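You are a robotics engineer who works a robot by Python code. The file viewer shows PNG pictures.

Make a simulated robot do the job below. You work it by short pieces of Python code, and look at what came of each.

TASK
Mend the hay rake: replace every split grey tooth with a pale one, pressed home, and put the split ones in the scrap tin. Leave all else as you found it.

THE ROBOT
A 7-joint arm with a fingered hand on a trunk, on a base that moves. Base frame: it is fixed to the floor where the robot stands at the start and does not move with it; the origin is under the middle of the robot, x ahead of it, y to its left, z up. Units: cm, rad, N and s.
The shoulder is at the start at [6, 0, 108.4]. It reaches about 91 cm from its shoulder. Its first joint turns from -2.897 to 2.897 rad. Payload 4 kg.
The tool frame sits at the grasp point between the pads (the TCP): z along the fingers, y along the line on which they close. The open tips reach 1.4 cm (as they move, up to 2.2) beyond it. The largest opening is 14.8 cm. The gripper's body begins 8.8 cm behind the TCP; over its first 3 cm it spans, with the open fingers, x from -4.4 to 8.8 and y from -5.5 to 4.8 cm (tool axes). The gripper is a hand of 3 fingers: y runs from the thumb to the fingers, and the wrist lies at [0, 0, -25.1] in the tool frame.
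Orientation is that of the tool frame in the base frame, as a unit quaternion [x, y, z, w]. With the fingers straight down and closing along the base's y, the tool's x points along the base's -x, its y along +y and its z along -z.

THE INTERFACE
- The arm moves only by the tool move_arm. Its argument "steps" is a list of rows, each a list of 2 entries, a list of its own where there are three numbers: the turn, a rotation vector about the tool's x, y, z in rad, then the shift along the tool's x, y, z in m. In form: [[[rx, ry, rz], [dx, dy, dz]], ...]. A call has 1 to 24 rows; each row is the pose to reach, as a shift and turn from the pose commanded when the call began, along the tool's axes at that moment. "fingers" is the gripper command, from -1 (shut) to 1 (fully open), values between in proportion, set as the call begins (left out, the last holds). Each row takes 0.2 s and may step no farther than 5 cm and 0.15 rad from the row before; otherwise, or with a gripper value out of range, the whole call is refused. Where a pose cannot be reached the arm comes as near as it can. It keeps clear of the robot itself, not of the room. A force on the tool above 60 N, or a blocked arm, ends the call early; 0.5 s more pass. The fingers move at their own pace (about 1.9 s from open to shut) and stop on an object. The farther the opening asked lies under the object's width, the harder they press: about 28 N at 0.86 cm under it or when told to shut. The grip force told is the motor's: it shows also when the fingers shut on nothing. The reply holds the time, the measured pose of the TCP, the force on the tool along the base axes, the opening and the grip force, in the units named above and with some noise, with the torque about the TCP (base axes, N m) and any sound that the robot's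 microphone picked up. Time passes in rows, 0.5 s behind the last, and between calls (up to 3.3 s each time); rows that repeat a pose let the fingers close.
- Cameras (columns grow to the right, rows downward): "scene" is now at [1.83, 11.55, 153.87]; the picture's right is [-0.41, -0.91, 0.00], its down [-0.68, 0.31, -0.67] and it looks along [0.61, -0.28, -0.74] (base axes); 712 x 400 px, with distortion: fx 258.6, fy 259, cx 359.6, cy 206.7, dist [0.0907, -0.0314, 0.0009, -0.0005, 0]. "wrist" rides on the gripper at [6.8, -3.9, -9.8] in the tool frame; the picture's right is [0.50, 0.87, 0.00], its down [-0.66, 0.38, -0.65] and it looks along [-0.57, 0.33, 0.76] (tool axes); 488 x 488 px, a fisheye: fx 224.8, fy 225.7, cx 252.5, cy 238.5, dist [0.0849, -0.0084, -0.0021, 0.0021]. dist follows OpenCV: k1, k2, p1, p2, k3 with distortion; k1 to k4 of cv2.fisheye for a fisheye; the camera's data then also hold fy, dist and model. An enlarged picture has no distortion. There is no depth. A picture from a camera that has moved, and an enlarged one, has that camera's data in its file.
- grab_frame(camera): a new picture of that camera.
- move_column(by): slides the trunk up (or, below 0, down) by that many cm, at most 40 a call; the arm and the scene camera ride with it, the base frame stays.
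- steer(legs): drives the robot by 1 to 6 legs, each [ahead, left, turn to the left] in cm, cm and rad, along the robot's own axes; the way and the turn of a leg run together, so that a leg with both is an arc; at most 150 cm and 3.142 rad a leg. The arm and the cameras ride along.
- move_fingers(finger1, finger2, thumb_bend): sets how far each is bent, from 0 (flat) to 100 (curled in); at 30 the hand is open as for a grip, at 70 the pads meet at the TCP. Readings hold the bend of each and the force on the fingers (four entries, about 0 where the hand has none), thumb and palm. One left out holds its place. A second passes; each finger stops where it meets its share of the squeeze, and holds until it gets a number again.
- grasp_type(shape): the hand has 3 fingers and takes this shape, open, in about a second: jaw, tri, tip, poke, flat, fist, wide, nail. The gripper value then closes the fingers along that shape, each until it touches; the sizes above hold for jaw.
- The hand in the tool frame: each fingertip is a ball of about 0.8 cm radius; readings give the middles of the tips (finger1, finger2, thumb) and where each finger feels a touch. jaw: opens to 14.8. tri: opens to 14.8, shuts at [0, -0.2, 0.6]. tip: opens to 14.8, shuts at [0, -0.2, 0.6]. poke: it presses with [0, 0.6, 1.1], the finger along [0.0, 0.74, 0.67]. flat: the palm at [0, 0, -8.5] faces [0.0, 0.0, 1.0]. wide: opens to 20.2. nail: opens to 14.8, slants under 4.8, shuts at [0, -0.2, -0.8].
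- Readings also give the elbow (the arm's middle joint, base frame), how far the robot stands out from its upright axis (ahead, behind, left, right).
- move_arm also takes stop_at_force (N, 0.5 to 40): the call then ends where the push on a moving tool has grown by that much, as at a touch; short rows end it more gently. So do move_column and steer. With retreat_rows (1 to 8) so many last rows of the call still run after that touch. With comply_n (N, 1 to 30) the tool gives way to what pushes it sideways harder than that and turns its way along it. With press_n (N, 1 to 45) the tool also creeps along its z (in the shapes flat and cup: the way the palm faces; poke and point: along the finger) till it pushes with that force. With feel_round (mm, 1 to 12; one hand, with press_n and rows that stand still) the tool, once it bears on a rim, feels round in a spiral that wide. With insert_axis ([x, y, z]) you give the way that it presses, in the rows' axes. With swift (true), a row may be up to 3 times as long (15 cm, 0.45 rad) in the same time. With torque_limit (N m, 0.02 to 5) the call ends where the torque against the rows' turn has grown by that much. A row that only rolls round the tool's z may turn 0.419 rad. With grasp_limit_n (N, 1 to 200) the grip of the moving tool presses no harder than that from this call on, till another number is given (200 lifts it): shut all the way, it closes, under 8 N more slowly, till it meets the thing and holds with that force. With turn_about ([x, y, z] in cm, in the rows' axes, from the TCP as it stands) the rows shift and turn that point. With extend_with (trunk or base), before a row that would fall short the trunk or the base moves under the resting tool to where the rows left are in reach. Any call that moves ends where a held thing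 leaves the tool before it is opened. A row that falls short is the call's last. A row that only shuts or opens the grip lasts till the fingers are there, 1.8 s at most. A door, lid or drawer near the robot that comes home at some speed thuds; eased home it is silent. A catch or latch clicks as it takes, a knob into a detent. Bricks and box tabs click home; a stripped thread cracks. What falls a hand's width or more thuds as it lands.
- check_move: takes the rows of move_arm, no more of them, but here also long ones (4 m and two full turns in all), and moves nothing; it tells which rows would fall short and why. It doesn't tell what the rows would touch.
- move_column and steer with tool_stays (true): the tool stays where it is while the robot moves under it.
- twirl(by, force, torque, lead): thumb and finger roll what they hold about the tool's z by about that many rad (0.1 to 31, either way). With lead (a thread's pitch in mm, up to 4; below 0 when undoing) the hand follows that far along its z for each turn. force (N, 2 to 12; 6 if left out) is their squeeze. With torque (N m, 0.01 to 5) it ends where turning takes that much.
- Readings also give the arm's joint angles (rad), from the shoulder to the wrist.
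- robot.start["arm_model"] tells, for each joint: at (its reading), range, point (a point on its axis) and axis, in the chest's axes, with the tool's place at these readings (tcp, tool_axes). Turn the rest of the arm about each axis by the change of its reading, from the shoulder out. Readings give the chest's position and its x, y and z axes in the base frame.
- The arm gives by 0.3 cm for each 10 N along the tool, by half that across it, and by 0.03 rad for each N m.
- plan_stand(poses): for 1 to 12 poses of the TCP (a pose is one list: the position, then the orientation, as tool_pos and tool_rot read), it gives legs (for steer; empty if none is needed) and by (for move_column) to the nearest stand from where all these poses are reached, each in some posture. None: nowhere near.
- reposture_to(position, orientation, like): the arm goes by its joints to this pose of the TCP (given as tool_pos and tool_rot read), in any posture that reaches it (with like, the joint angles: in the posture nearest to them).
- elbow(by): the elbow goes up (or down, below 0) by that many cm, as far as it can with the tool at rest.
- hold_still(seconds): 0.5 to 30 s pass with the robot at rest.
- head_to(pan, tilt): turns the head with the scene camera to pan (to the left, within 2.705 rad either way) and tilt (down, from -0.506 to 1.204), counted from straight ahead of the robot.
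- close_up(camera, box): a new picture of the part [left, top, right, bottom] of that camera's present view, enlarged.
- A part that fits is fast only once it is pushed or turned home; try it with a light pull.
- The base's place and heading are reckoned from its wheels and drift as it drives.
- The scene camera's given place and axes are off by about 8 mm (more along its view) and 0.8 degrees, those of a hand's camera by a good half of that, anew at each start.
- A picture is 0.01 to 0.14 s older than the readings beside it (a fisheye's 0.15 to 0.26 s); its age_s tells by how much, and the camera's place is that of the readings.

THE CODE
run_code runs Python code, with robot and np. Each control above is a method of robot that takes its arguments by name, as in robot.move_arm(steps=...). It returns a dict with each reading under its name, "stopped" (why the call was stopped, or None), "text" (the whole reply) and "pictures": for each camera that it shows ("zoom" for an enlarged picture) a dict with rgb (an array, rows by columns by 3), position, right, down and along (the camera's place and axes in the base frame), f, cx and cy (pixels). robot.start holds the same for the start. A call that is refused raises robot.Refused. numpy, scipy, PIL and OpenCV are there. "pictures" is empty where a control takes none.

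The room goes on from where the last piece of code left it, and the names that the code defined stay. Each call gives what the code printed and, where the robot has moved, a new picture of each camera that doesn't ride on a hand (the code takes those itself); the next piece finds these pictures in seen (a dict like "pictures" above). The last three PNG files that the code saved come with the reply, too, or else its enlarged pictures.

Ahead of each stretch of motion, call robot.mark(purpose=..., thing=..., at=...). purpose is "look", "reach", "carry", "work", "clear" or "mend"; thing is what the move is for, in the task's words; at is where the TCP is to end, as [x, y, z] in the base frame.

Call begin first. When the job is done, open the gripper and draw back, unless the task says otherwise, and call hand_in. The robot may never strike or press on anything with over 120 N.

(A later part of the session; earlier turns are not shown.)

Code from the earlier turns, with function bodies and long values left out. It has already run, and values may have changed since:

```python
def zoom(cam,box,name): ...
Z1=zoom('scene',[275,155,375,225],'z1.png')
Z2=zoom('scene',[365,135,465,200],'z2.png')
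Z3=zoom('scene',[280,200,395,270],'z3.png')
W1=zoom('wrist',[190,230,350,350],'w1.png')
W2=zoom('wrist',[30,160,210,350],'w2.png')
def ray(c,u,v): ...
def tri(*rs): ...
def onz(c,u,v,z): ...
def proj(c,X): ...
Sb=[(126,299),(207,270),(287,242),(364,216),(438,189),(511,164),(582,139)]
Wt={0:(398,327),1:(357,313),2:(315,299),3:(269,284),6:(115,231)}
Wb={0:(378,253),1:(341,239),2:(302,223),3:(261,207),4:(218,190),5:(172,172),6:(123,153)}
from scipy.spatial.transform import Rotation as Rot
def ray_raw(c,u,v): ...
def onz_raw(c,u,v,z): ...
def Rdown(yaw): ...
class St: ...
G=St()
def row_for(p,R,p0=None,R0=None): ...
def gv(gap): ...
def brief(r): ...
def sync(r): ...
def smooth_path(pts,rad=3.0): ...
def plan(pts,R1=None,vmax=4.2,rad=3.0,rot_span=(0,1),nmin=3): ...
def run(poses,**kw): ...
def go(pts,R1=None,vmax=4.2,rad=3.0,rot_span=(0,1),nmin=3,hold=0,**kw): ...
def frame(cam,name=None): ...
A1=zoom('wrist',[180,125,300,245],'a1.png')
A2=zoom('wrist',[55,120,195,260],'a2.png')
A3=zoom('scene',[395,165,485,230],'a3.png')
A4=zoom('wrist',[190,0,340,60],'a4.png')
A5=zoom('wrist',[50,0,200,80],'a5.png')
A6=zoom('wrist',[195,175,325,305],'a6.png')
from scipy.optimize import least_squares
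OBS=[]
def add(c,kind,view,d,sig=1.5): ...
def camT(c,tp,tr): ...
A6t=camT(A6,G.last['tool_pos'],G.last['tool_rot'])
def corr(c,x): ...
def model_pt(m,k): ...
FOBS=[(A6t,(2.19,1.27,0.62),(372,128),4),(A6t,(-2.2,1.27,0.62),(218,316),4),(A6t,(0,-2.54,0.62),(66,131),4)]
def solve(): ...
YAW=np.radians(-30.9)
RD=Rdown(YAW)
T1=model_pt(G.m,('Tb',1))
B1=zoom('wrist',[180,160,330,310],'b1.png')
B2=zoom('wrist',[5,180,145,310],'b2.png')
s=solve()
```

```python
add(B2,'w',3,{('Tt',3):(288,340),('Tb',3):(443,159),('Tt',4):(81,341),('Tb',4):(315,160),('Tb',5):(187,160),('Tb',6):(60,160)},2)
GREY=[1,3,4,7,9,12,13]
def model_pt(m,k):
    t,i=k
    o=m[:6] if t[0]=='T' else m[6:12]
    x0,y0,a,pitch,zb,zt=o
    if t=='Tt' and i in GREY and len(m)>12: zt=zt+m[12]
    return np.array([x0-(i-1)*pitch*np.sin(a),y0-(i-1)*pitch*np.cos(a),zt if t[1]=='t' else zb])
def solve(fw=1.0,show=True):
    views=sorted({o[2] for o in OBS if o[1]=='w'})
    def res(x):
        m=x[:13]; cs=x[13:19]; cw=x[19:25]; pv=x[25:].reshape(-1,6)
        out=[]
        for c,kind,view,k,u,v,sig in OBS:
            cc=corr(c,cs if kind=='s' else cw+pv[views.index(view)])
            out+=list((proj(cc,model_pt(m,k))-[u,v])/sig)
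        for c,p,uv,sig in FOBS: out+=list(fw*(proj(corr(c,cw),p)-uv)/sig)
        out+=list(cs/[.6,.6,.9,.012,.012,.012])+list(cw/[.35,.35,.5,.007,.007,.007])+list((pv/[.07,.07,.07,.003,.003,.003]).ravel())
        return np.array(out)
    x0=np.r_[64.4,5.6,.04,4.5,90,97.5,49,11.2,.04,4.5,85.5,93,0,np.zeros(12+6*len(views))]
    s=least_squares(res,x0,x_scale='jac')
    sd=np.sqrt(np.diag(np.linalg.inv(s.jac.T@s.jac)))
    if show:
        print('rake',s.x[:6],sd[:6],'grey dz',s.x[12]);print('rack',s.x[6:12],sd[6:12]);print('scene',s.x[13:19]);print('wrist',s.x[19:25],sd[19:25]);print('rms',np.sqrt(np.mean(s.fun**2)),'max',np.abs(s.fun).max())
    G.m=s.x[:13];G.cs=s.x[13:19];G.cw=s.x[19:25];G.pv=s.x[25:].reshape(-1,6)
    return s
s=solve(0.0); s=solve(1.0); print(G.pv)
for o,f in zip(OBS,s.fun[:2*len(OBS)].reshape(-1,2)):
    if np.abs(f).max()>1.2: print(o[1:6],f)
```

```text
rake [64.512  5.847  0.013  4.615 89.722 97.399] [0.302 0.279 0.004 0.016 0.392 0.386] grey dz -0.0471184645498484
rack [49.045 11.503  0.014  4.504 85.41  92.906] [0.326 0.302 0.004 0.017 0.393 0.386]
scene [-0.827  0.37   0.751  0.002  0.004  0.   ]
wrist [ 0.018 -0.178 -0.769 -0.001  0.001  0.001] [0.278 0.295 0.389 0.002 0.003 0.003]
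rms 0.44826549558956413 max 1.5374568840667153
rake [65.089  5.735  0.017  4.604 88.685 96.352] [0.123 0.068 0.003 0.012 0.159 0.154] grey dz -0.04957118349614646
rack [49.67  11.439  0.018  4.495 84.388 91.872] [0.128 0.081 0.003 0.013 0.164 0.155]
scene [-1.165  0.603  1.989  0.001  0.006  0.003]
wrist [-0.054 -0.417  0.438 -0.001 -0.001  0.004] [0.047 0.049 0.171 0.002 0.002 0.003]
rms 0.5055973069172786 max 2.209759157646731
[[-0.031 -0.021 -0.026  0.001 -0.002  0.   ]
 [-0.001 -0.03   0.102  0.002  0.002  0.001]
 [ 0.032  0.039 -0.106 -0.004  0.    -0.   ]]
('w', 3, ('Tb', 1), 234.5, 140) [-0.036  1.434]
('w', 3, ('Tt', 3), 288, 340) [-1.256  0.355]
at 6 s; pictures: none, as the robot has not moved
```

```python
robot.mark(purpose='reach',thing='split grey tooth 1',at=[float(v) for v in G.p])
r=run([(G.p,G.R)]*1,fingers=-1); print(r['text'])
B3=zoom('wrist',[180,160,330,310],'b3.png')
```

```text
t: 7.5
tool_pos: [65.09, 5.77, 92.25]
tool_rot: [0.266, 0.964, 0.001, 0.0]
ft_force: [3.7, -1.6, 0.2]
mean force: [-0.12, -0.11, 0.21]
moment: [-0.02, 0.0, -0.03]
finger_gap: 0.97
finger_force: 27.7
shape: jaw
bend: [69.0, 72.0, 66.0]
finger forces: [7.6, 6.5, 0.0, 0.0, 7.8, 0.1]
fingertips: [[0.86, 0.69, 0.52], [-0.26, 0.14, 0.38], [-0.01, -1.44, 0.49]]
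touch: [[0.58, 0.21, 0.43], [0.2, 0.0, 0.44], [0.31, -0.92, 0.6]]
joint angles: [-0.255, 0.895, -0.309, 1.11, 0.264, 1.171, -1.077]
elbow: [33.97, 6.18, 126.94]
joints allow a turn about the tool's z of: [4.363, -2.269]
trunk travel left (down, up): [-51.9, 7.1]
robot x, y, heading: [0.26, -0.07, -0.003]
stands out: [70.1, 28.5, 30.9, 26.1]
chest position: [0.01, -0.04, 108.31]
chest axes: [[1.0, 0.0, -0.0003], [0.0, 1.0, -0.0001], [0.0003, 0.0001, 1.0]]
head pan, tilt: [-0.424, 0.834]
b3.png {'position': array([ 57.24,   5.87, 102.05]), 'right': array([0.016, 1.   , 0.003]), 'down': array([ 0.756, -0.014,  0.655]), 'along': array([ 0.655, -0.008, -0.756]), 'f': 688.5, 'cx': 235.3, 'cy': 255.8, 'age_s': 0.186} (488, 488, 3)
at 8 s; pictures: scene, b3.png
```

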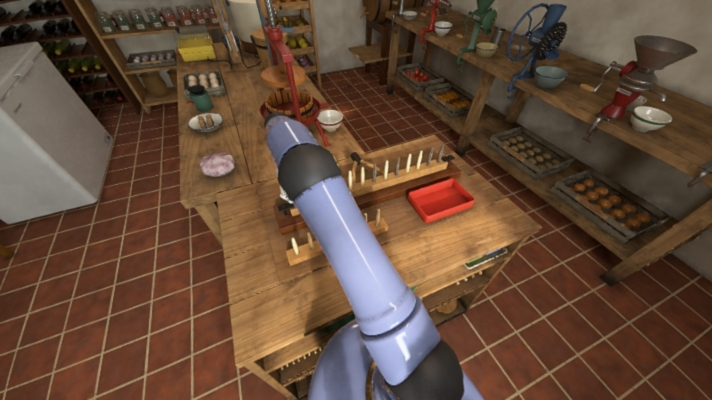

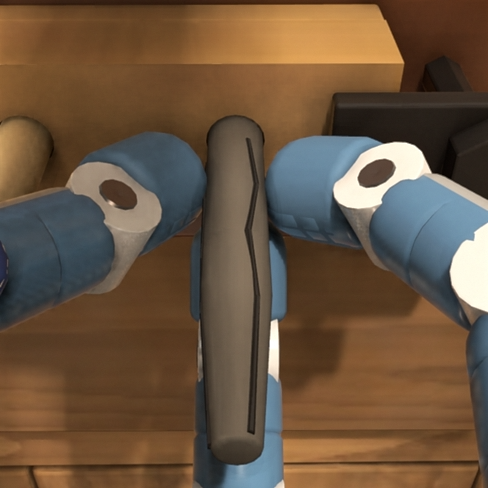

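```python
def circ(P):
    P=np.array(P)[:,:2]
    A=2*(P[1:]-P[0]); b=(P[1:]**2).sum(1)-(P[0]**2).sum()
    c=np.linalg.solve(A,b); return c,float(np.linalg.norm(P[0]-c))
def felt(r):
    c1,R1=circ(r['fingertips']); Rm=Rot.from_quat(r['tool_rot'])
    out=np.array(r['tool_pos'])+Rm.apply([*c1,0])
    print('tips circle',c1,round(R1,2),'->',out)
    if r.get('touch') and all(t is not None and len(t)==3 for t in r['touch']) and len(r['touch'])==3:
        c2,R2=circ(r['touch']); o2=np.array(r['tool_pos'])+Rm.apply([*c2,0]); print('touch circle',c2,round(R2,2),'->',o2)
    return out
felt(r)
XY=[(('Tb',1),(64.3,5.77),0.08)]
def solve(fw=0.0,show=True):
    views=sorted({o[2] for o in OBS if o[1]=='w'})
    def res(x):
        m=x[:13]; cs=x[13:19]; cw=x[19:25]; pv=x[25:].reshape(-1,6)
        out=[]
        for c,kind,view,k,u,v,sig in OBS:
            cc=corr(c,cs if kind=='s' else cw+pv[views.index(view)])
            out+=list((proj(cc,model_pt(m,k))-[u,v])/sig)
        for k,xy,sg in XY: out+=list((model_pt(m,k)[:2]-xy)/sg)
        out+=list(cs/[.6,.6,.9,.012,.012,.012])+list(cw/[.35,.35,.5,.007,.007,.007])+list((pv/[.07,.07,.07,.003,.003,.003]).ravel())
        return np.array(out)
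    x0=np.r_[64.4,5.6,.04,4.5,90,97.5,49,11.2,.04,4.5,85.5,93,0,np.zeros(12+6*len(views))]
    s=least_squares(res,x0,x_scale='jac')
    sd=np.sqrt(np.diag(np.linalg.inv(s.jac.T@s.jac)))
    if show:
        print('rake',s.x[:6],sd[:6],'grey dz',s.x[12]);print('rack',s.x[6:12],sd[6:12]);print('scene',s.x[13:19]);print('wrist',s.x[19:25],sd[19:25]);print('rms',np.sqrt(np.mean(s.fun**2)),'max',np.abs(s.fun).max())
    G.m=s.x[:13];G.cs=s.x[13:19];G.cw=s.x[19:25];G.pv=s.x[25:].reshape(-1,6)
    return s
s=solve()
cc=corr(A6t,G.cw)
print('cam in tool',cc['position'])
for p in [(2.19,1.27,0.62),(-2.2,1.27,0.62),(0,-2.54,0.62)]: print(p,proj(cc,p))
print('seen (372,128),(218,316),(66,131)')
```

```text
tips circle [ 0.754 -0.509] 1.2 -> [64.182  5.719 92.249]
touch circle [ 0.675 -0.41 ] 0.63 -> [64.301  5.764 92.25 ]
rake [64.314  5.777  0.012  4.613 89.788 97.463] [0.077 0.077 0.003 0.012 0.381 0.376] grey dz -0.04747960872870869
rack [48.847 11.41   0.013  4.503 85.48  92.974] [0.099 0.101 0.003 0.013 0.382 0.375]
scene [-0.639  0.4    0.653  0.002  0.003 -0.001]
wrist [-0.063 -0.28  -0.937 -0.001  0.002  0.   ] [0.099 0.248 0.293 0.002 0.002 0.003]
rms 0.4550242352004158 max 1.873518953249539
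cam in tool [  7.426  -4.36  -10.468]
(2.19, 1.27, 0.62) [350.776 133.682]
(-2.2, 1.27, 0.62) [215.742 297.884]
(0, -2.54, 0.62) [ 81.922 132.818]
seen (372,128),(218,316),(66,131)
at 8 s; pictures: none, as the robot has not moved
```

```python
YAW=np.radians(-30.7); RD=Rdown(YAW)
robot.mark(purpose='mend',thing='split grey tooth 1',at=[64.3,5.75,93.2])
r=go([[64.27,5.75,93.2]],RD,fingers=gv(2.3),nmin=3)
r=run([(G.p,G.R)],fingers=-1); brief(r); print(r.get('touch'),r.get('mean force')); felt(r)
B4=zoom('wrist',[180,160,330,310],'b4.png')
```

```text
stopped: None | t: 8.6 | tool_pos: [64.21, 5.72, 93.25] | ft_force: [0.0, 0.4, -0.9] | moment: [-0.01, 0.0, -0.01] | finger_gap: 2.27 | finger_force: 0.0 | finger forces: [0.0, 0.1, 0.0, 0.1, 0.0, 0.1] | fingertips: [[1.72, 0.94, 0.63], [-1.75, 1.16, 0.59], [-0.03, -2.0, 0.55]]
stopped: None | t: 9.7 | tool_pos: [64.22, 5.68, 93.22] | ft_force: [-1.4, -0.9, 0.5] | moment: [0.02, 0.0, -0.02] | finger_gap: 0.61 | finger_force: 19.2 | finger forces: [11.2, 9.3, 0.1, 0.0, 11.7, 0.0] | fingertips: [[1.09, 0.62, 0.59], [-1.04, 0.56, 0.6], [0.0, -1.04, 0.61]]
[[0.53, 0.29, 0.62], [-0.51, 0.25, 0.67], [-0.02, -0.55, 0.55]] [-0.05, -0.07, 0.24]
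tips circle [0.038 0.123] 1.16 -> [64.25   5.805 93.221]
touch circle [0.019 0.024] 0.58 -> [64.216  5.711 93.22 ]
b4.png {'position': array([ 56.34,   5.89, 103.03]), 'right': array([0.017, 1.   , 0.004]), 'down': array([ 0.756, -0.015,  0.654]), 'along': array([ 0.654, -0.007, -0.756]), 'f': 688.5, 'cx': 235.3, 'cy': 255.8, 'age_s': 0.176} (488, 488, 3)
at 10 s; pictures: scene, b4.png
```

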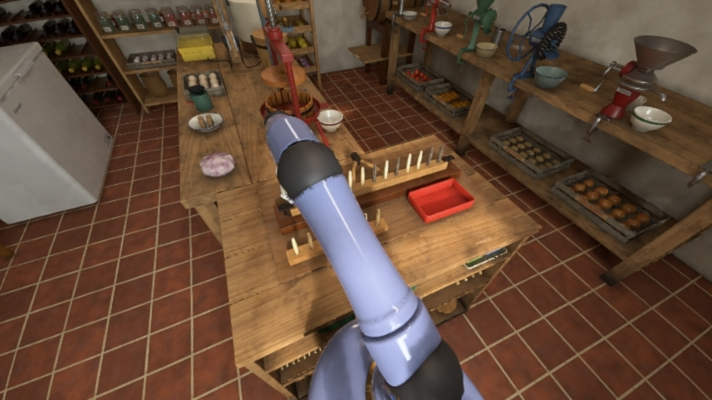

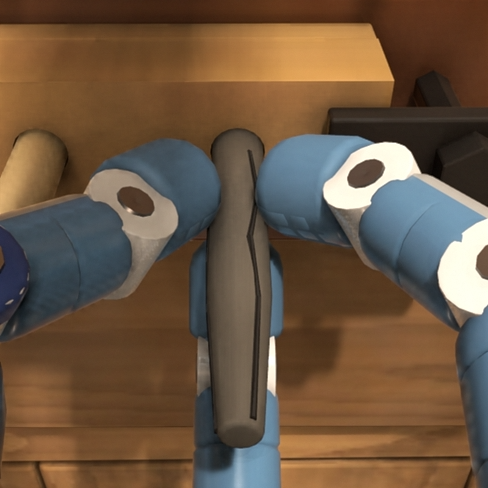

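```python
H={1:np.array([64.25,5.75])}
REF=B4
robot.mark(purpose='work',thing='split grey tooth 1',at=[64.27,5.75,97.7])
p0=G.p.copy()
r=run([(p0+[0,0,d],RD) for d in (0.3,0.7,1.2,1.7,2.2,2.8,3.4,4.0,4.5)],stop_at_force=38); print(r['text'])
B5=zoom('wrist',[180,140,330,290],'b5.png')
```

```text
t: 12.0
tool_pos: [64.27, 5.73, 97.61]
tool_rot: [0.267, 0.964, 0.002, 0.0]
ft_force: [-0.3, 0.4, -0.2]
moment: [-0.03, -0.02, 0.0]
finger_gap: 0.53
finger_force: 20.3
shape: jaw
bend: [68.0, 69.0, 69.0]
finger forces: [20.3, 17.8, 0.0, 0.0, 19.7, 0.0]
fingertips: [[1.09, 0.62, 0.59], [-0.95, 0.55, 0.47], [0.0, -0.98, 0.56]]
touch: [[0.61, 0.34, 0.6], [-0.57, 0.43, 0.51], [-0.05, -0.52, 0.6]]
joint angles: [-0.257, 0.819, -0.312, 1.087, 0.241, 1.269, -1.063]
elbow: [32.26, 5.93, 128.91]
joints allow a turn about the tool's z of: [4.363, -2.094]
trunk travel left (down, up): [-51.9, 7.1]
robot x, y, heading: [0.26, -0.07, -0.003]
stands out: [69.9, 28.5, 30.9, 26.1]
chest position: [-0.01, -0.04, 108.32]
chest axes: [[1.0, 0.0, -0.0001], [0.0, 1.0, -0.0001], [0.0001, 0.0001, 1.0]]
head pan, tilt: [-0.424, 0.834]
heard: pop
b5.png {'position': array([ 56.43,   5.93, 107.54]), 'right': array([0.018, 1.   , 0.003]), 'down': array([ 0.756, -0.015,  0.654]), 'along': array([ 0.654, -0.009, -0.756]), 'f': 675.3, 'cx': 235.1, 'cy': 323.1, 'age_s': 0.185} (488, 488, 3)
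at 12 s; pictures: scene, b5.png
```

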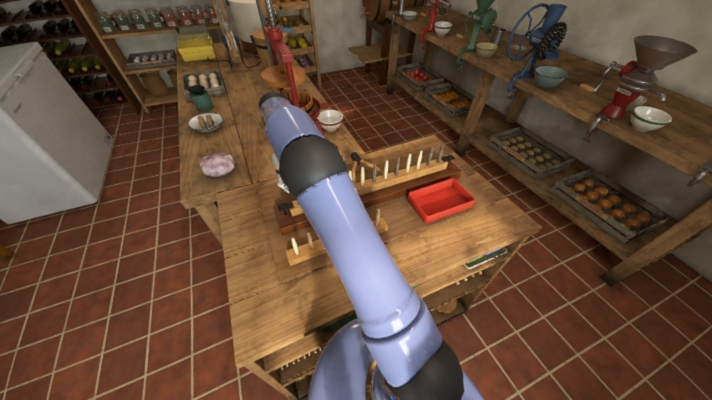

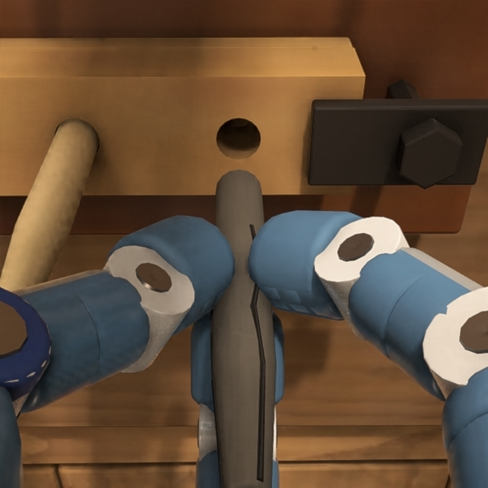

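```python
add(B4,'w',4,{('Tt',1):(240,432),('Tb',1):(237,151)},2)
add(B5,'w',5,{('Tb',1):(238.5,138.5),('Tb',2):(76,140)},1.5)
XY=[(('Tb',1),(64.27,5.75),0.06)]
s=solve()
c=corr(B5,G.cw)
for d in (4.5,5,5.5,6,6.5,7): print(d,proj(c,np.array([64.27,5.73,97.65-d])), 'near edge',proj(c,np.array([64.27-0.6,5.73,97.65-d])))
cS=lambda c:corr(c,G.cs); cW=lambda c:corr(c,G.cw)
print('rack bottom',tri(ray(cS(Z3),88,370),ray(cW(W1),410,232)),tri(ray(cS(Z3),640,174),ray(cW(W1),104,103)))
print('far-left rim',tri(ray(cS(A3),172,170),ray(cW(W2),378,238)))
print('near-left rim',tri(ray(cS(A3),285,315),ray(cW(W2),411,152)))
print('far-right rim',tri(ray(cS(A3),440,85),ray(cW(W2),186,178)))
print('near-right rim',tri(ray(cS(A3),567,208),ray(cW(W2),182,84)))
for z in (86.5,87,87.5): print(z,[onz(cS(A3),*p,z) for p in [(170,168),(440,83),(568,208),(284,316)]])
print(onz(cS(A3),274,354,83.2),onz(cS(A3),422,130,83.4))
```

```text
rake [64.28   5.755  0.011  4.612 89.85  97.518] [0.059 0.059 0.003 0.012 0.379 0.374] grey dz -0.042162877857058335
rack [48.827 11.365  0.012  4.5   85.532 93.022] [0.083 0.085 0.003 0.013 0.38  0.373]
scene [-0.564  0.383  0.661  0.002  0.003 -0.002]
wrist [-0.111 -0.29  -0.953 -0.002  0.002 -0.001] [0.079 0.246 0.288 0.002 0.002 0.003]
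rms 0.464882712712374 max 1.9062947730409916
4.5 [234.003 194.784] near edge [233.588 173.272]
5 [233.943 184.811] near edge [233.536 163.547]
5.5 [233.886 175.264] near edge [233.486 154.246]
6 [233.831 166.115] near edge [233.439 145.343]
6.5 [233.779 157.34 ] near edge [233.394 136.811]
7 [233.728 148.917] near edge [233.35  128.628]
rack bottom (array([46.78 , 14.339, 83.476]), [0.01, 0.01]) (array([ 46.374, -18.533,  83.239]), [0.03, 0.03])
far-left rim (array([ 55.298, -31.722,  87.434]), [0.13, 0.13])
near-left rim (array([ 43.4  , -32.105,  85.539]), [1.02, 1.02])
far-right rim (array([ 54.928, -50.866,  87.883]), [0.24, 0.24])
near-right rim (array([ 43.659, -51.239,  87.214]), [0.06, 0.06])
86.5 [array([ 56.397, -32.445,  86.5  ]), array([ 55.973, -52.003,  86.5  ]), array([ 44.027, -51.905,  86.5  ]), array([ 43.919, -32.05 ,  86.5  ])]
87 [array([ 55.991, -32.112,  87.   ]), array([ 55.569, -51.523,  87.   ]), array([ 43.713, -51.425,  87.   ]), array([ 43.606, -31.72 ,  87.   ])]
87.5 [array([ 55.584, -31.778,  87.5  ]), array([ 55.166, -51.042,  87.5  ]), array([ 43.399, -50.945,  87.5  ]), array([ 43.293, -31.389,  87.5  ])]
[ 43.868 -32.116  83.2  ] [ 55.283 -51.072  83.4  ]
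at 12 s; pictures: none, as the robot has not moved
```

```python
def tilt(R,az,ang):
    # lean the hand so that the wrist moves toward azimuth az
    ax=np.array([-np.sin(az),np.cos(az),0]); return Rot.from_rotvec(ax*ang)*R
RT=tilt(RD,np.radians(60),np.radians(30))
print(RT.apply([0,0,1]))
tgt=[48.4,-45.0,89.0]
pts=[[63.5,5.6,101.2],[52,-30,100],[48.6,-44,95],tgt]
ps=plan(pts,RT,rad=[2.5,10,4],rot_span=(0.2,0.9))
print(len(ps)); ck=robot.check_move(steps=[row_for(p,R) for p,R in ps]); print(ck['text'])
if 'every row' in ck['text']:
    robot.mark(purpose='carry',thing='split grey tooth 1 to the scrap tin',at=tgt)
    r=run(ps); brief(r)
    F3=frame('wrist','f3.png')
```

```text
[-0.25  -0.433 -0.866]
18
every row is in reach
fingertips at the last pose, as now bent (base frame): [[47.6, -44.3, 88.1], [49.3, -45.4, 88.3], [47.8, -46.0, 88.9]]
stopped: None | t: 16.1 | tool_pos: [48.49, -45.08, 89.1] | ft_force: [-0.6, -1.0, 0.3] | moment: [0.0, -0.02, -0.01] | finger_gap: 0.54 | finger_force: 19.7 | finger forces: [20.9, 18.8, 0.0, 0.0, 20.8, 0.1] | fingertips: [[1.0, 0.52, 0.61], [-0.9, 0.66, 0.55], [0.0, -0.98, 0.56]]
at 16 s; pictures: scene, f3.png
```

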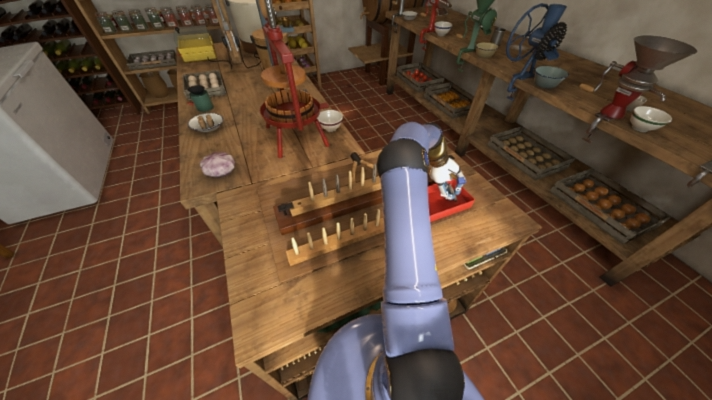

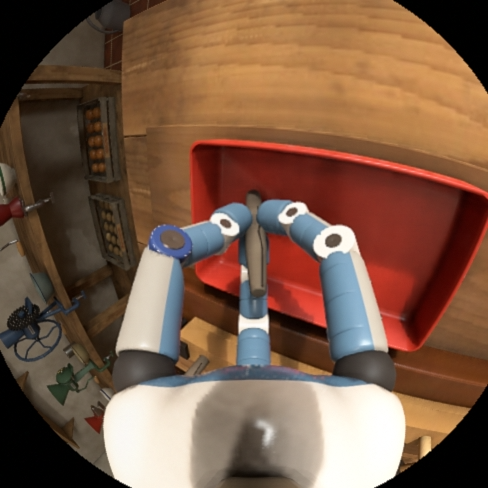

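```python
C1=zoom('wrist',[150,300,270,400],'c1.png')
Sx=lambda i:model_pt(G.m,('Sb',i))
Tx=lambda i:model_pt(G.m,('Tb',i))
robot.mark(purpose='clear',thing='split grey tooth 1 in the scrap tin',at=[49.0,-44.0,93.0])
p0=G.p.copy()
r=run([(p0,RT),(p0,RT)],fingers=gv(3.6)); brief(r); print(r['text'].split('\n')[-1])
F4=frame('wrist','f4.png')
```

```text
c1.png {'position': array([ 43.24, -40.12,  99.53]), 'right': array([-0.048,  0.898, -0.438]), 'down': array([0.895, 0.234, 0.38 ]), 'along': array([ 0.444, -0.374, -0.815]), 'f': 750.4, 'cx': 420.6, 'cy': -190.9, 'age_s': 0.173} (488, 488, 3)
stopped: None | t: 17.6 | tool_pos: [48.49, -45.06, 89.13] | ft_force: [0.3, 0.0, -0.6] | moment: [0.02, 0.0, 0.04] | finger_gap: 3.67 | finger_force: 0.0 | finger forces: [0.0, 0.0, 0.0, 0.0, 0.1, 0.0] | fingertips: [[2.33, 1.34, 0.67], [-2.18, 1.34, 0.64], [0.04, -2.58, 0.64]]
head pan, tilt: [-0.424, 0.834]
at 18 s; pictures: scene, c1.png, f4.png
```

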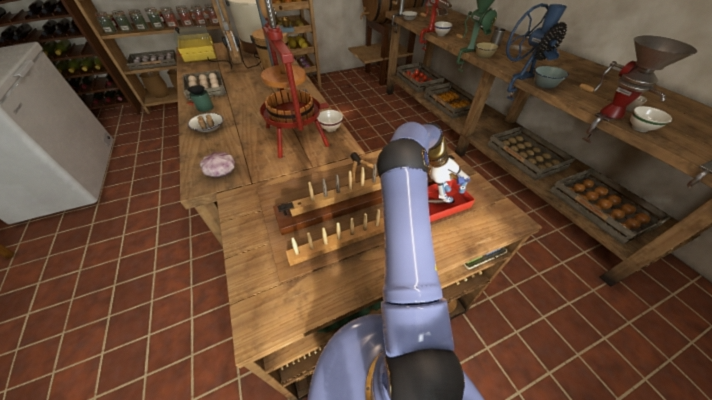

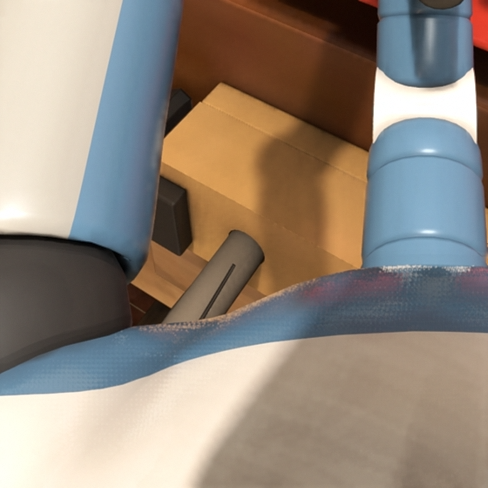

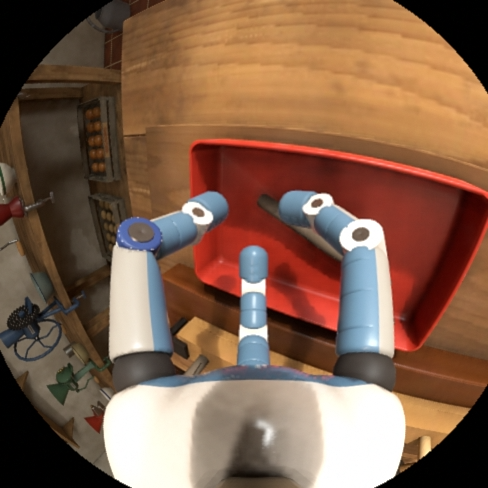

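```python
add(C1,'w',6,{('Tb',13):(246,247)},2.5)
s=solve()
S=Sx(1); print(S)
robot.mark(purpose='reach',thing='pale tooth for hole 1',at=[float(S[0]),float(S[1]),88.8])
r=go([[49,-43,98],[S[0],S[1]-2,98.5],[S[0],S[1],95.5]],RD,rad=[6,3],rot_span=(0.08,0.7))
D1=zoom('wrist',[180,120,330,270],'d1.png')
F5=frame('wrist','f5.png')
print(proj(cW(D1),model_pt(G.m,('St',1))),proj(cW(D1),model_pt(G.m,('Sb',1))),proj(cW(D1),model_pt(G.m,('Sb',2))))
```

```text
rake [64.28   5.748  0.013  4.61  89.706 97.381] [0.059 0.058 0.003 0.011 0.272 0.262] grey dz -0.04175516552463941
rack [48.829 11.385  0.013  4.501 85.392 92.886] [0.082 0.082 0.003 0.013 0.278 0.266]
scene [-0.621  0.431  0.728  0.002  0.003 -0.001]
wrist [-0.114 -0.375 -0.865 -0.002  0.001  0.001] [0.078 0.182 0.187 0.002 0.002 0.002]
rms 0.4632284045001512 max 1.7423647199703602
[48.829 11.385 85.392]
stopped: None | t: 21.9 | tool_pos: [48.92, 11.56, 95.46] | ft_force: [-0.3, -0.3, -0.7] | moment: [0.01, -0.01, 0.01] | finger_gap: 3.67 | finger_force: 0.0 | finger forces: [0.1, 0.1, 0.1, 0.0, 0.1, 0.0] | fingertips: [[2.33, 1.34, 0.67], [-2.18, 1.34, 0.64], [0.04, -2.58, 0.64]]
d1.png {'position': array([ 41.04,  11.79, 105.36]), 'right': array([ 0.012,  1.   , -0.004]), 'down': array([ 0.755, -0.006,  0.656]), 'along': array([ 0.656, -0.011, -0.755]), 'f': 659.1, 'cx': 235.1, 'cy': 388.5, 'age_s': 0.179} (488, 488, 3)
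[227.712 304.91 ] [230.268 173.058] [ 89.275 172.685]
at 22 s; pictures: scene, d1.png, f5.png
```

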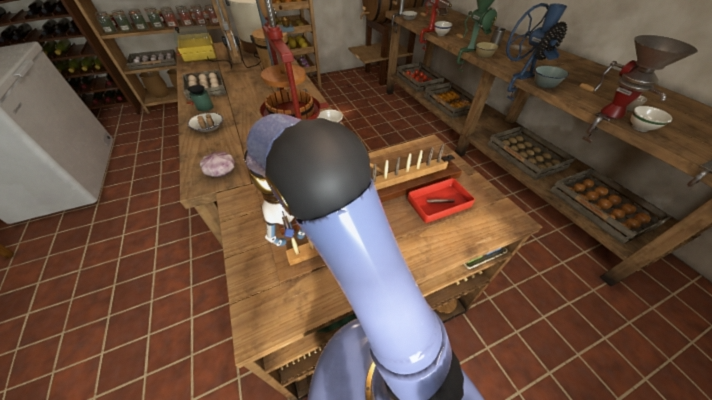

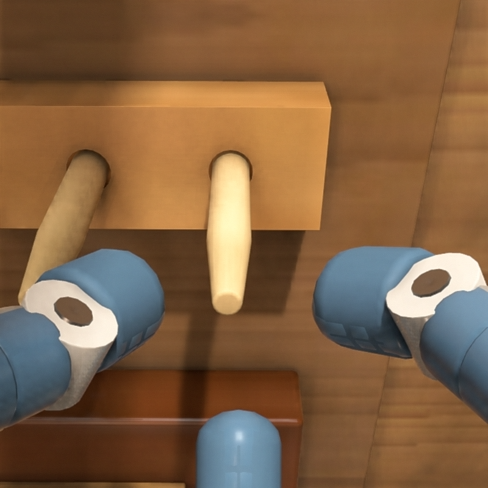

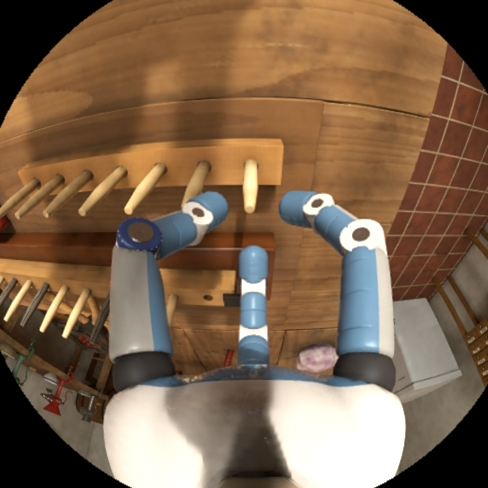

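```python
add(D1,'w',7,{('St',1):(228,304),('Sb',1):(231,172),('Sb',2):(88,171)},1.5)
r=go([[S[0]-0.03,S[1]-0.05,88.75]],RD,vmax=2.2)
r=run([(G.p,G.R)],fingers=-1); brief(r); print(r.get('touch'),r.get('mean force')); felt(r)
D2=zoom('wrist',[180,160,330,310],'d2.png')
```

```text
stopped: None | t: 23.3 | tool_pos: [48.72, 11.25, 88.66] | ft_force: [-0.2, -0.3, 0.6] | moment: [0.04, 0.03, -0.02] | finger_gap: 3.67 | finger_force: 0.1 | finger forces: [0.0, 0.1, 0.0, 0.1, 0.1, 0.0] | fingertips: [[2.33, 1.34, 0.67], [-2.18, 1.34, 0.64], [0.04, -2.58, 0.64]]
stopped: None | t: 25.3 | tool_pos: [48.72, 11.25, 88.64] | ft_force: [-0.6, 0.4, 0.1] | moment: [0.01, 0.02, -0.02] | finger_gap: 1.05 | finger_force: 28.3 | finger forces: [25.0, 24.8, 0.1, 0.1, 26.0, 0.0] | fingertips: [[0.81, 0.53, 0.53], [-0.88, 0.57, 0.46], [0.13, -1.1, 0.38]]
[[0.42, 0.3, 0.51], [-0.5, 0.36, 0.44], [0.07, -0.6, 0.39]] [-0.05, 0.15, 0.1]
tips circle [-0.05  -0.068] 1.05 -> [48.728 11.166 88.64 ]
touch circle [-0.063 -0.03 ] 0.59 -> [48.759 11.192 88.64 ]
d2.png {'position': array([40.84, 11.5 , 98.58]), 'right': array([ 0.012,  1.   , -0.003]), 'down': array([ 0.756, -0.007,  0.655]), 'along': array([ 0.655, -0.01 , -0.756]), 'f': 688.5, 'cx': 235.3, 'cy': 255.8, 'age_s': 0.179} (488, 488, 3)
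at 25 s; pictures: scene, d2.png
```

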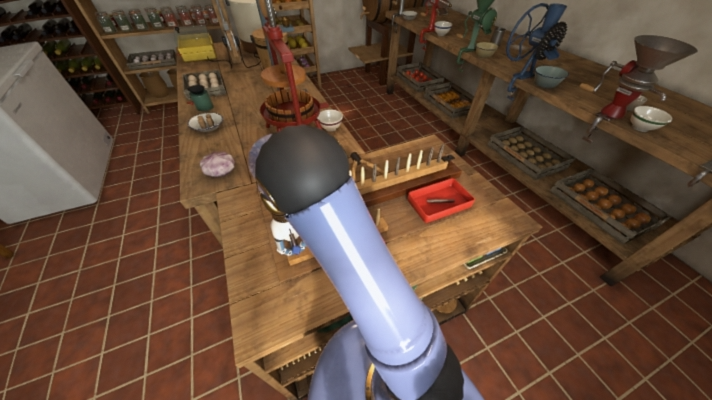

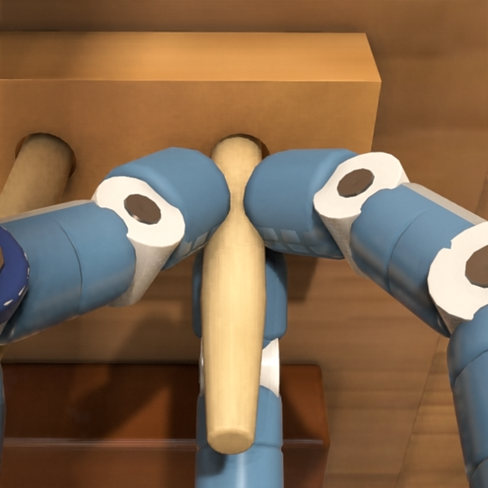

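```python
p0=G.p.copy()
tgt=[64.27,5.75,95.8]
robot.mark(purpose='carry',thing='pale tooth to hole 1',at=[64.27,5.75,93.2])
ps=plan([p0+[0,0,8.4],[61.5,5.8,97.3],[64.27,5.75,97.0],tgt],RD,vmax=3.0,rad=[4,2,1.0])
r=run(ps); brief(r); print(r['text'].split('\n')[-1]); print(r.get('touch'))
E1=zoom('wrist',[180,160,330,310],'e1.png')
E2=zoom('wrist',[225,165,285,225],'e2.png')
```

```text
stopped: None | t: 28.0 | tool_pos: [64.18, 5.66, 95.77] | ft_force: [-0.1, -0.2, -0.6] | moment: [0.0, -0.02, 0.0] | finger_gap: 1.03 | finger_force: 28.1 | finger forces: [24.6, 24.7, 0.0, 0.0, 27.1, 0.0] | fingertips: [[0.81, 0.53, 0.53], [-0.88, 0.57, 0.46], [0.13, -1.1, 0.38]]
head pan, tilt: [-0.424, 0.834]
[[0.37, 0.33, 0.55], [-0.43, 0.32, 0.47], [-0.03, -0.63, 0.35]]
e1.png {'position': array([ 56.35,   5.79, 105.74]), 'right': array([ 0.013,  1.   , -0.003]), 'down': array([ 0.757, -0.008,  0.654]), 'along': array([ 0.653, -0.011, -0.757]), 'f': 688.5, 'cx': 235.3, 'cy': 255.8, 'age_s': 0.167} (488, 488, 3)
e2.png {'position': array([ 56.35,   5.79, 105.74]), 'right': array([ 0.013,  1.   , -0.003]), 'down': array([ 0.757, -0.008,  0.654]), 'along': array([ 0.653, -0.011, -0.757]), 'f': 1767.4, 'cx': 223.4, 'cy': 593.9, 'age_s': 0.167} (488, 488, 3)
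at 28 s; pictures: scene, e1.png, e2.png
```

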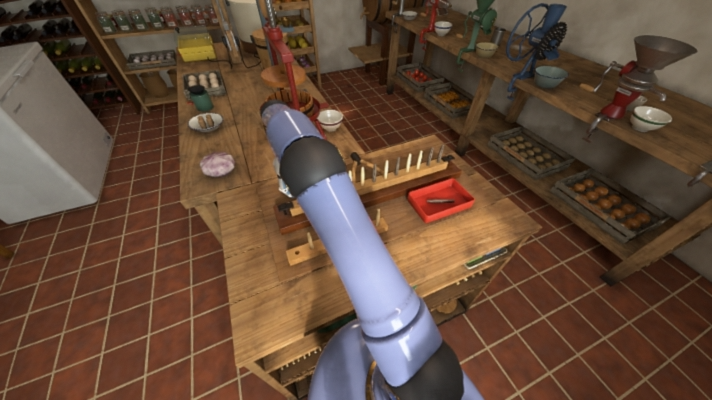

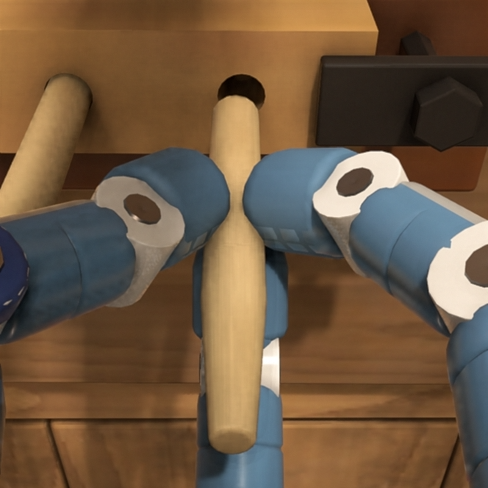

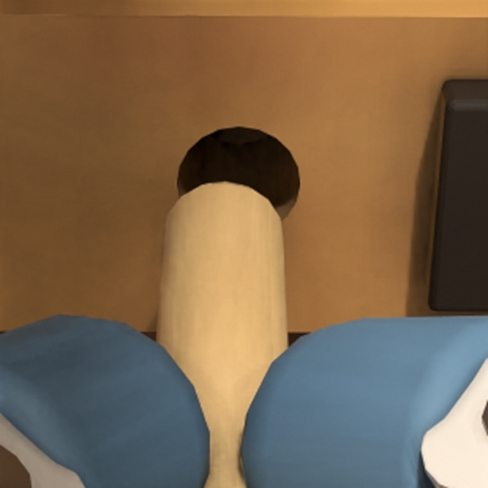

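```python
CT0=np.array([6.8,-3.9,-9.8])
def toolcam(c):
    # corrected hand camera in the tool frame, with the picture's own intrinsics
    d=dict(c); d['position']=CT0.copy()
    al=np.array([-0.567,0.326,0.756]); al/=np.linalg.norm(al)
    ri=np.array([0.499,0.867,0.0]); ri-=al*(ri@al); ri/=np.linalg.norm(ri)
    d['along']=al; d['right']=ri; d['down']=np.cross(al,ri)
    return corr(d,G.cw)
def toolpose_of(c):
    # tool pose that belongs to a picture
    t=toolcam(c); cc=cW(c)
    Bt=np.stack([t['right'],t['down'],t['along']],1); Bw=np.stack([cc['right'],cc['down'],cc['along']],1)
    Rm=Rot.from_matrix(Bw@Bt.T); return cc['position']-Rm.apply(t['position']),Rm
U=RD.inv().apply([1,0,0]); V=RD.inv().apply([0,1,0])  # base x,y in tool axes
def inplane(X): return np.array([X@U,X@V,X[2]])
for nm,c,uv,z in [('old tip',B4,(240,432),-4.12),('old base',B4,(237,151),3.5),('new tip',E1,(231,438),-4.2)]:
    print(nm,inplane(onz(toolcam(c),*uv,z)))
for z in (4.7,4.9,5.1):
    print(z,'old foot near edge',inplane(onz(toolcam(B5),238.5,170,z)),'new foot near edge',inplane(onz(toolcam(E2),222,181,z)))
print('hole',onz(cW(E2),238.5,177,89.71),'near edge',onz(cW(E2),238.5,126,89.71),'sides',onz(cW(E2),177,177,89.71),onz(cW(E2),300,177,89.71))
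print('foot sides',inplane(onz(toolcam(E2),163,230,4.9)),inplane(onz(toolcam(E2),283,230,4.9)))
print(toolpose_of(E2)[0],toolpose_of(E2)[1].as_quat(),G.last['tool_rot'])
```

```text
old tip [ 0.115 -0.025 -4.12 ]
old base [-0.015 -0.046  3.5  ]
new tip [ 0.151 -0.161 -4.2  ]
4.7 old foot near edge [-0.693  0.008  4.7  ] new foot near edge [-0.82  -0.087  4.7  ]
4.9 old foot near edge [-0.586  0.007  4.9  ] new foot near edge [-0.715 -0.088  4.9  ]
5.1 old foot near edge [-0.479  0.007  5.1  ] new foot near edge [-0.609 -0.09   5.1  ]
hole [64.115  5.697 89.71 ] near edge [63.554  5.701 89.71 ] sides [64.107  5.068 89.71 ] [64.122  6.325 89.71 ]
foot sides [-0.204 -0.662  4.9  ] [-0.188  0.491  4.9  ]
[64.179  5.644 95.933] [ 0.265  0.964 -0.002 -0.   ] [0.264, 0.964, -0.002, 0.001]
at 28 s; pictures: none, as the robot has not moved
```

```python
r=go([[64.39,5.89,95.0]],RD,nmin=2)
E3=zoom('wrist',[225,165,285,225],'e3.png')
robot.mark(purpose='work',thing='pale tooth into hole 1',at=[64.35,5.85,93.1])
r=run([(G.p,RD)]*8,press_n=25,feel_round=3); print(r['text'])
E4=zoom('wrist',[180,160,330,310],'e4.png')
```

```text
stopped: None | t: 28.9 | tool_pos: [64.32, 5.96, 94.88] | ft_force: [-0.5, -0.6, 0.5] | moment: [-0.02, 0.0, -0.03] | finger_gap: 1.03 | finger_force: 28.0 | finger forces: [24.5, 24.5, 0.0, 0.1, 27.7, 0.0] | fingertips: [[0.81, 0.53, 0.53], [-0.88, 0.57, 0.46], [0.13, -1.1, 0.38]]
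e3.png {'position': array([ 56.34,   6.03, 104.78]), 'right': array([ 0.01 ,  1.   , -0.004]), 'down': array([ 0.756, -0.005,  0.654]), 'along': array([ 0.654, -0.009, -0.756]), 'f': 1767.4, 'cx': 223.4, 'cy': 593.9, 'age_s': 0.179} (488, 488, 3)
t: 31.9
tool_pos: [64.29, 5.79, 93.09]
tool_rot: [0.265, 0.964, 0.0, 0.002]
ft_force: [-2.1, -0.3, 3.3]
mean force: [-0.54, -0.72, 3.86]
moment: [-0.04, 0.02, -0.01]
finger_gap: 1.1
finger_force: 28.2
shape: jaw
bend: [70.0, 70.0, 67.0]
finger forces: [26.7, 25.2, 0.0, 0.0, 27.6, 0.0]
fingertips: [[0.81, 0.53, 0.53], [-0.88, 0.57, 0.46], [0.13, -1.1, 0.38]]
touch: [[0.36, 0.23, 0.44], [-0.47, 0.24, 0.47], [-0.05, -0.71, 0.42]]
joint angles: [-0.246, 0.855, -0.272, 1.154, 0.222, 1.157, -1.059]
elbow: [33.06, 5.94, 127.89]
joints allow a turn about the tool's z of: [4.363, -2.269]
the tool went since the first touch: [-0.03, -0.07, -0.01]
trunk travel left (down, up): [-51.9, 7.1]
robot x, y, heading: [0.26, -0.07, -0.003]
stands out: [69.8, 28.5, 30.9, 26.1]
chest position: [-0.05, -0.03, 108.45]
chest axes: [[1.0, 0.0002, 0.0004], [-0.0002, 1.0, -0.0001], [-0.0004, 0.0001, 1.0]]
head pan, tilt: [-0.424, 0.834]
heard: snap
stopped in row 8: it sank and bears again, or is held from two sides; the commanded pose is now the measured one
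e4.png {'position': array([ 56.33,   5.93, 102.89]), 'right': array([0.011, 1.   , 0.   ]), 'down': array([ 0.755, -0.008,  0.655]), 'along': array([ 0.655, -0.007, -0.755]), 'f': 688.5, 'cx': 235.3, 'cy': 255.8, 'age_s': 0.192} (488, 488, 3)
at 32 s; pictures: scene, e3.png, e4.png
```

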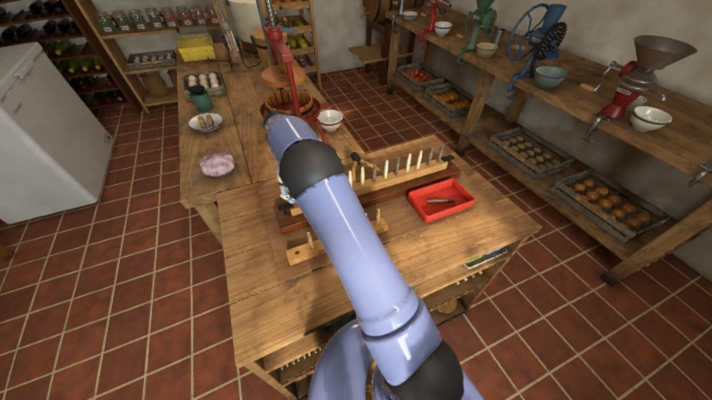

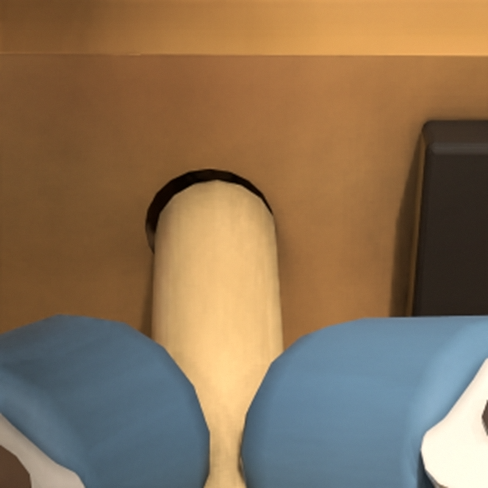

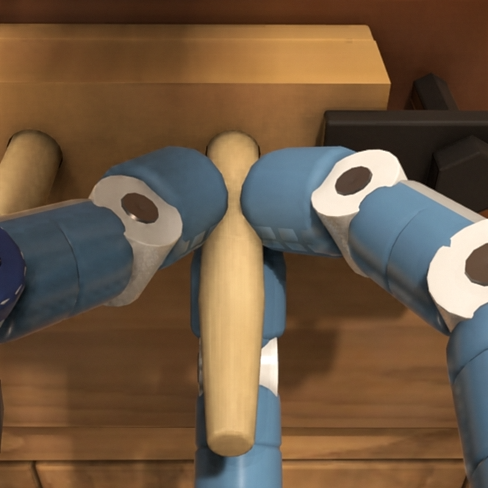

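```python
robot.mark(purpose='work',thing='pale tooth in hole 1, light pull',at=[64.3,5.8,93.35])
p0=G.p.copy(); R0=G.R
r=run([(p0+[0,0,0.12],R0),(p0+[0,0,0.25],R0),(p0+[0,0,0.25],R0)]); brief(r); print(r.get('mean force')); print(r['text'].split('\n')[-2:])
E5=zoom('wrist',[180,160,330,310],'e5.png')
```

```text
stopped: None | t: 32.7 | tool_pos: [64.32, 5.8, 93.11] | ft_force: [-3.9, -0.8, 0.1] | moment: [-0.03, 0.07, -0.01] | finger_gap: 1.1 | finger_force: 27.5 | finger forces: [26.1, 24.2, 0.0, 0.0, 28.0, 0.0] | fingertips: [[0.81, 0.53, 0.53], [-0.85, 0.51, 0.48], [0.13, -1.1, 0.38]]
None
['chest axes: [[1.0, -0.0001, 0.0001], [0.0001, 1.0, 0.0], [-0.0001, 0.0, 1.0]]', 'head pan, tilt: [-0.424, 0.834]']
e5.png {'position': array([ 56.19,   5.9 , 102.93]), 'right': array([ 0.011,  1.   , -0.001]), 'down': array([ 0.756, -0.008,  0.654]), 'along': array([ 0.654, -0.009, -0.756]), 'f': 688.5, 'cx': 235.3, 'cy': 255.8, 'age_s': 0.188} (488, 488, 3)
at 33 s; pictures: scene, e5.png
```

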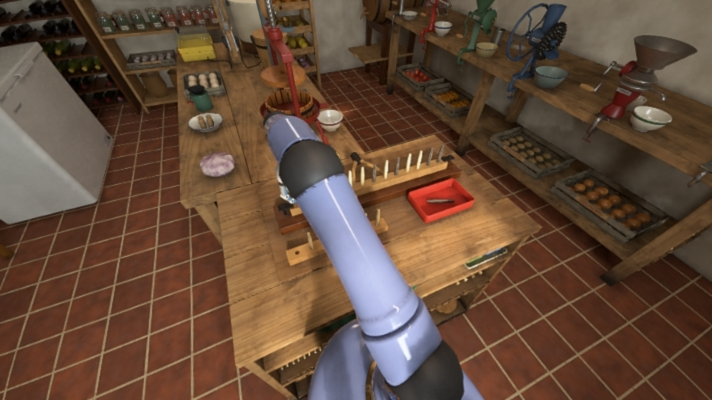

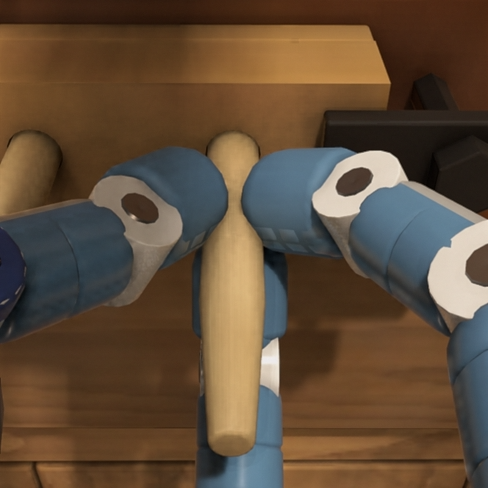

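```python
p0=G.p.copy()
r=run([(p0+[-0.03,0,0.2],R0)]*3); brief(r); print(r.get('mean force')); print(r['text'].split('\n')[-1:])
```

```text
stopped: None | t: 33.4 | tool_pos: [64.31, 5.8, 93.14] | ft_force: [-2.3, 0.2, -6.9] | moment: [0.01, 0.0, 0.01] | finger_gap: 1.09 | finger_force: 28.2 | finger forces: [25.3, 24.1, 0.1, 0.0, 26.9, 0.0] | fingertips: [[0.81, 0.53, 0.53], [-0.86, 0.59, 0.48], [0.13, -1.1, 0.38]]
[-1.39, -0.7, -5.28]
['head pan, tilt: [-0.424, 0.834]']
at 33 s; pictures: scene
```

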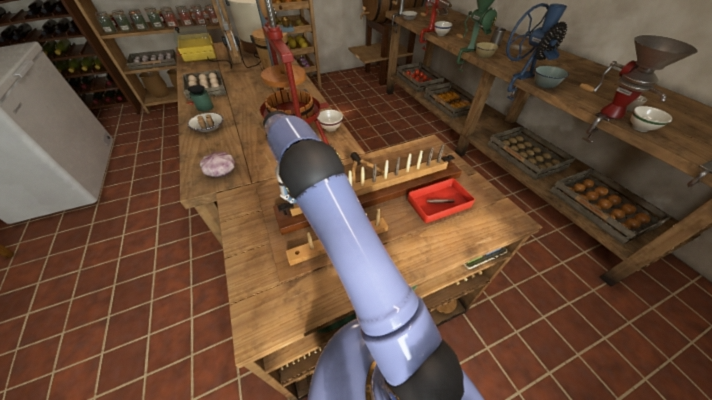

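```python
def heard(r):
    h=[l for l in r['text'].split('\n') if l.startswith('heard') or 'first touch' in l]
    if h: print(h)
def hop(x,y,z=93.2,ztop=100.6):
    p0=G.p.copy()
    ps=[(p0,G.R)]+plan([[p0[0],p0[1],ztop],[x,y,ztop],[x,y,z]],RD,vmax=3.0,rad=[2.0,2.0])
    r=run(ps,fingers=gv(3.6)); brief(r); heard(r); print('cmd',G.p,'err',np.array(r['tool_pos'])-G.p); return r
T=Tx(3)+[-0.04,-0.03,0]
robot.mark(purpose='reach',thing='split grey tooth 3',at=[float(T[0]),float(T[1]),93.2])
r=hop(T[0],T[1])
def look_tooth(name):
    c=zoom('wrist',[180,160,330,310],name); return c
B6=look_tooth('b6.png'); F6=frame('wrist','f6.png')
```

```text
stopped: None | t: 38.1 | tool_pos: [63.97, -3.38, 93.0] | ft_force: [-0.3, 0.6, 0.0] | moment: [0.01, -0.02, 0.0] | finger_gap: 3.6 | finger_force: 0.0 | finger forces: [0.0, 0.0, 0.0, 0.1, 0.0, 0.1] | fingertips: [[2.34, 1.38, 0.59], [-2.19, 1.38, 0.65], [-0.05, -2.6, 0.6]]
cmd [64.124 -3.502 93.2  ] err [-0.154  0.122 -0.2  ]
b6.png {'position': array([ 56.26,  -3.27, 102.92]), 'right': array([0.012, 1.   , 0.002]), 'down': array([ 0.756, -0.01 ,  0.654]), 'along': array([ 0.654, -0.007, -0.756]), 'f': 688.5, 'cx': 235.3, 'cy': 255.8, 'age_s': 0.176} (488, 488, 3)
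at 38 s; pictures: scene, b6.png, f6.png
```

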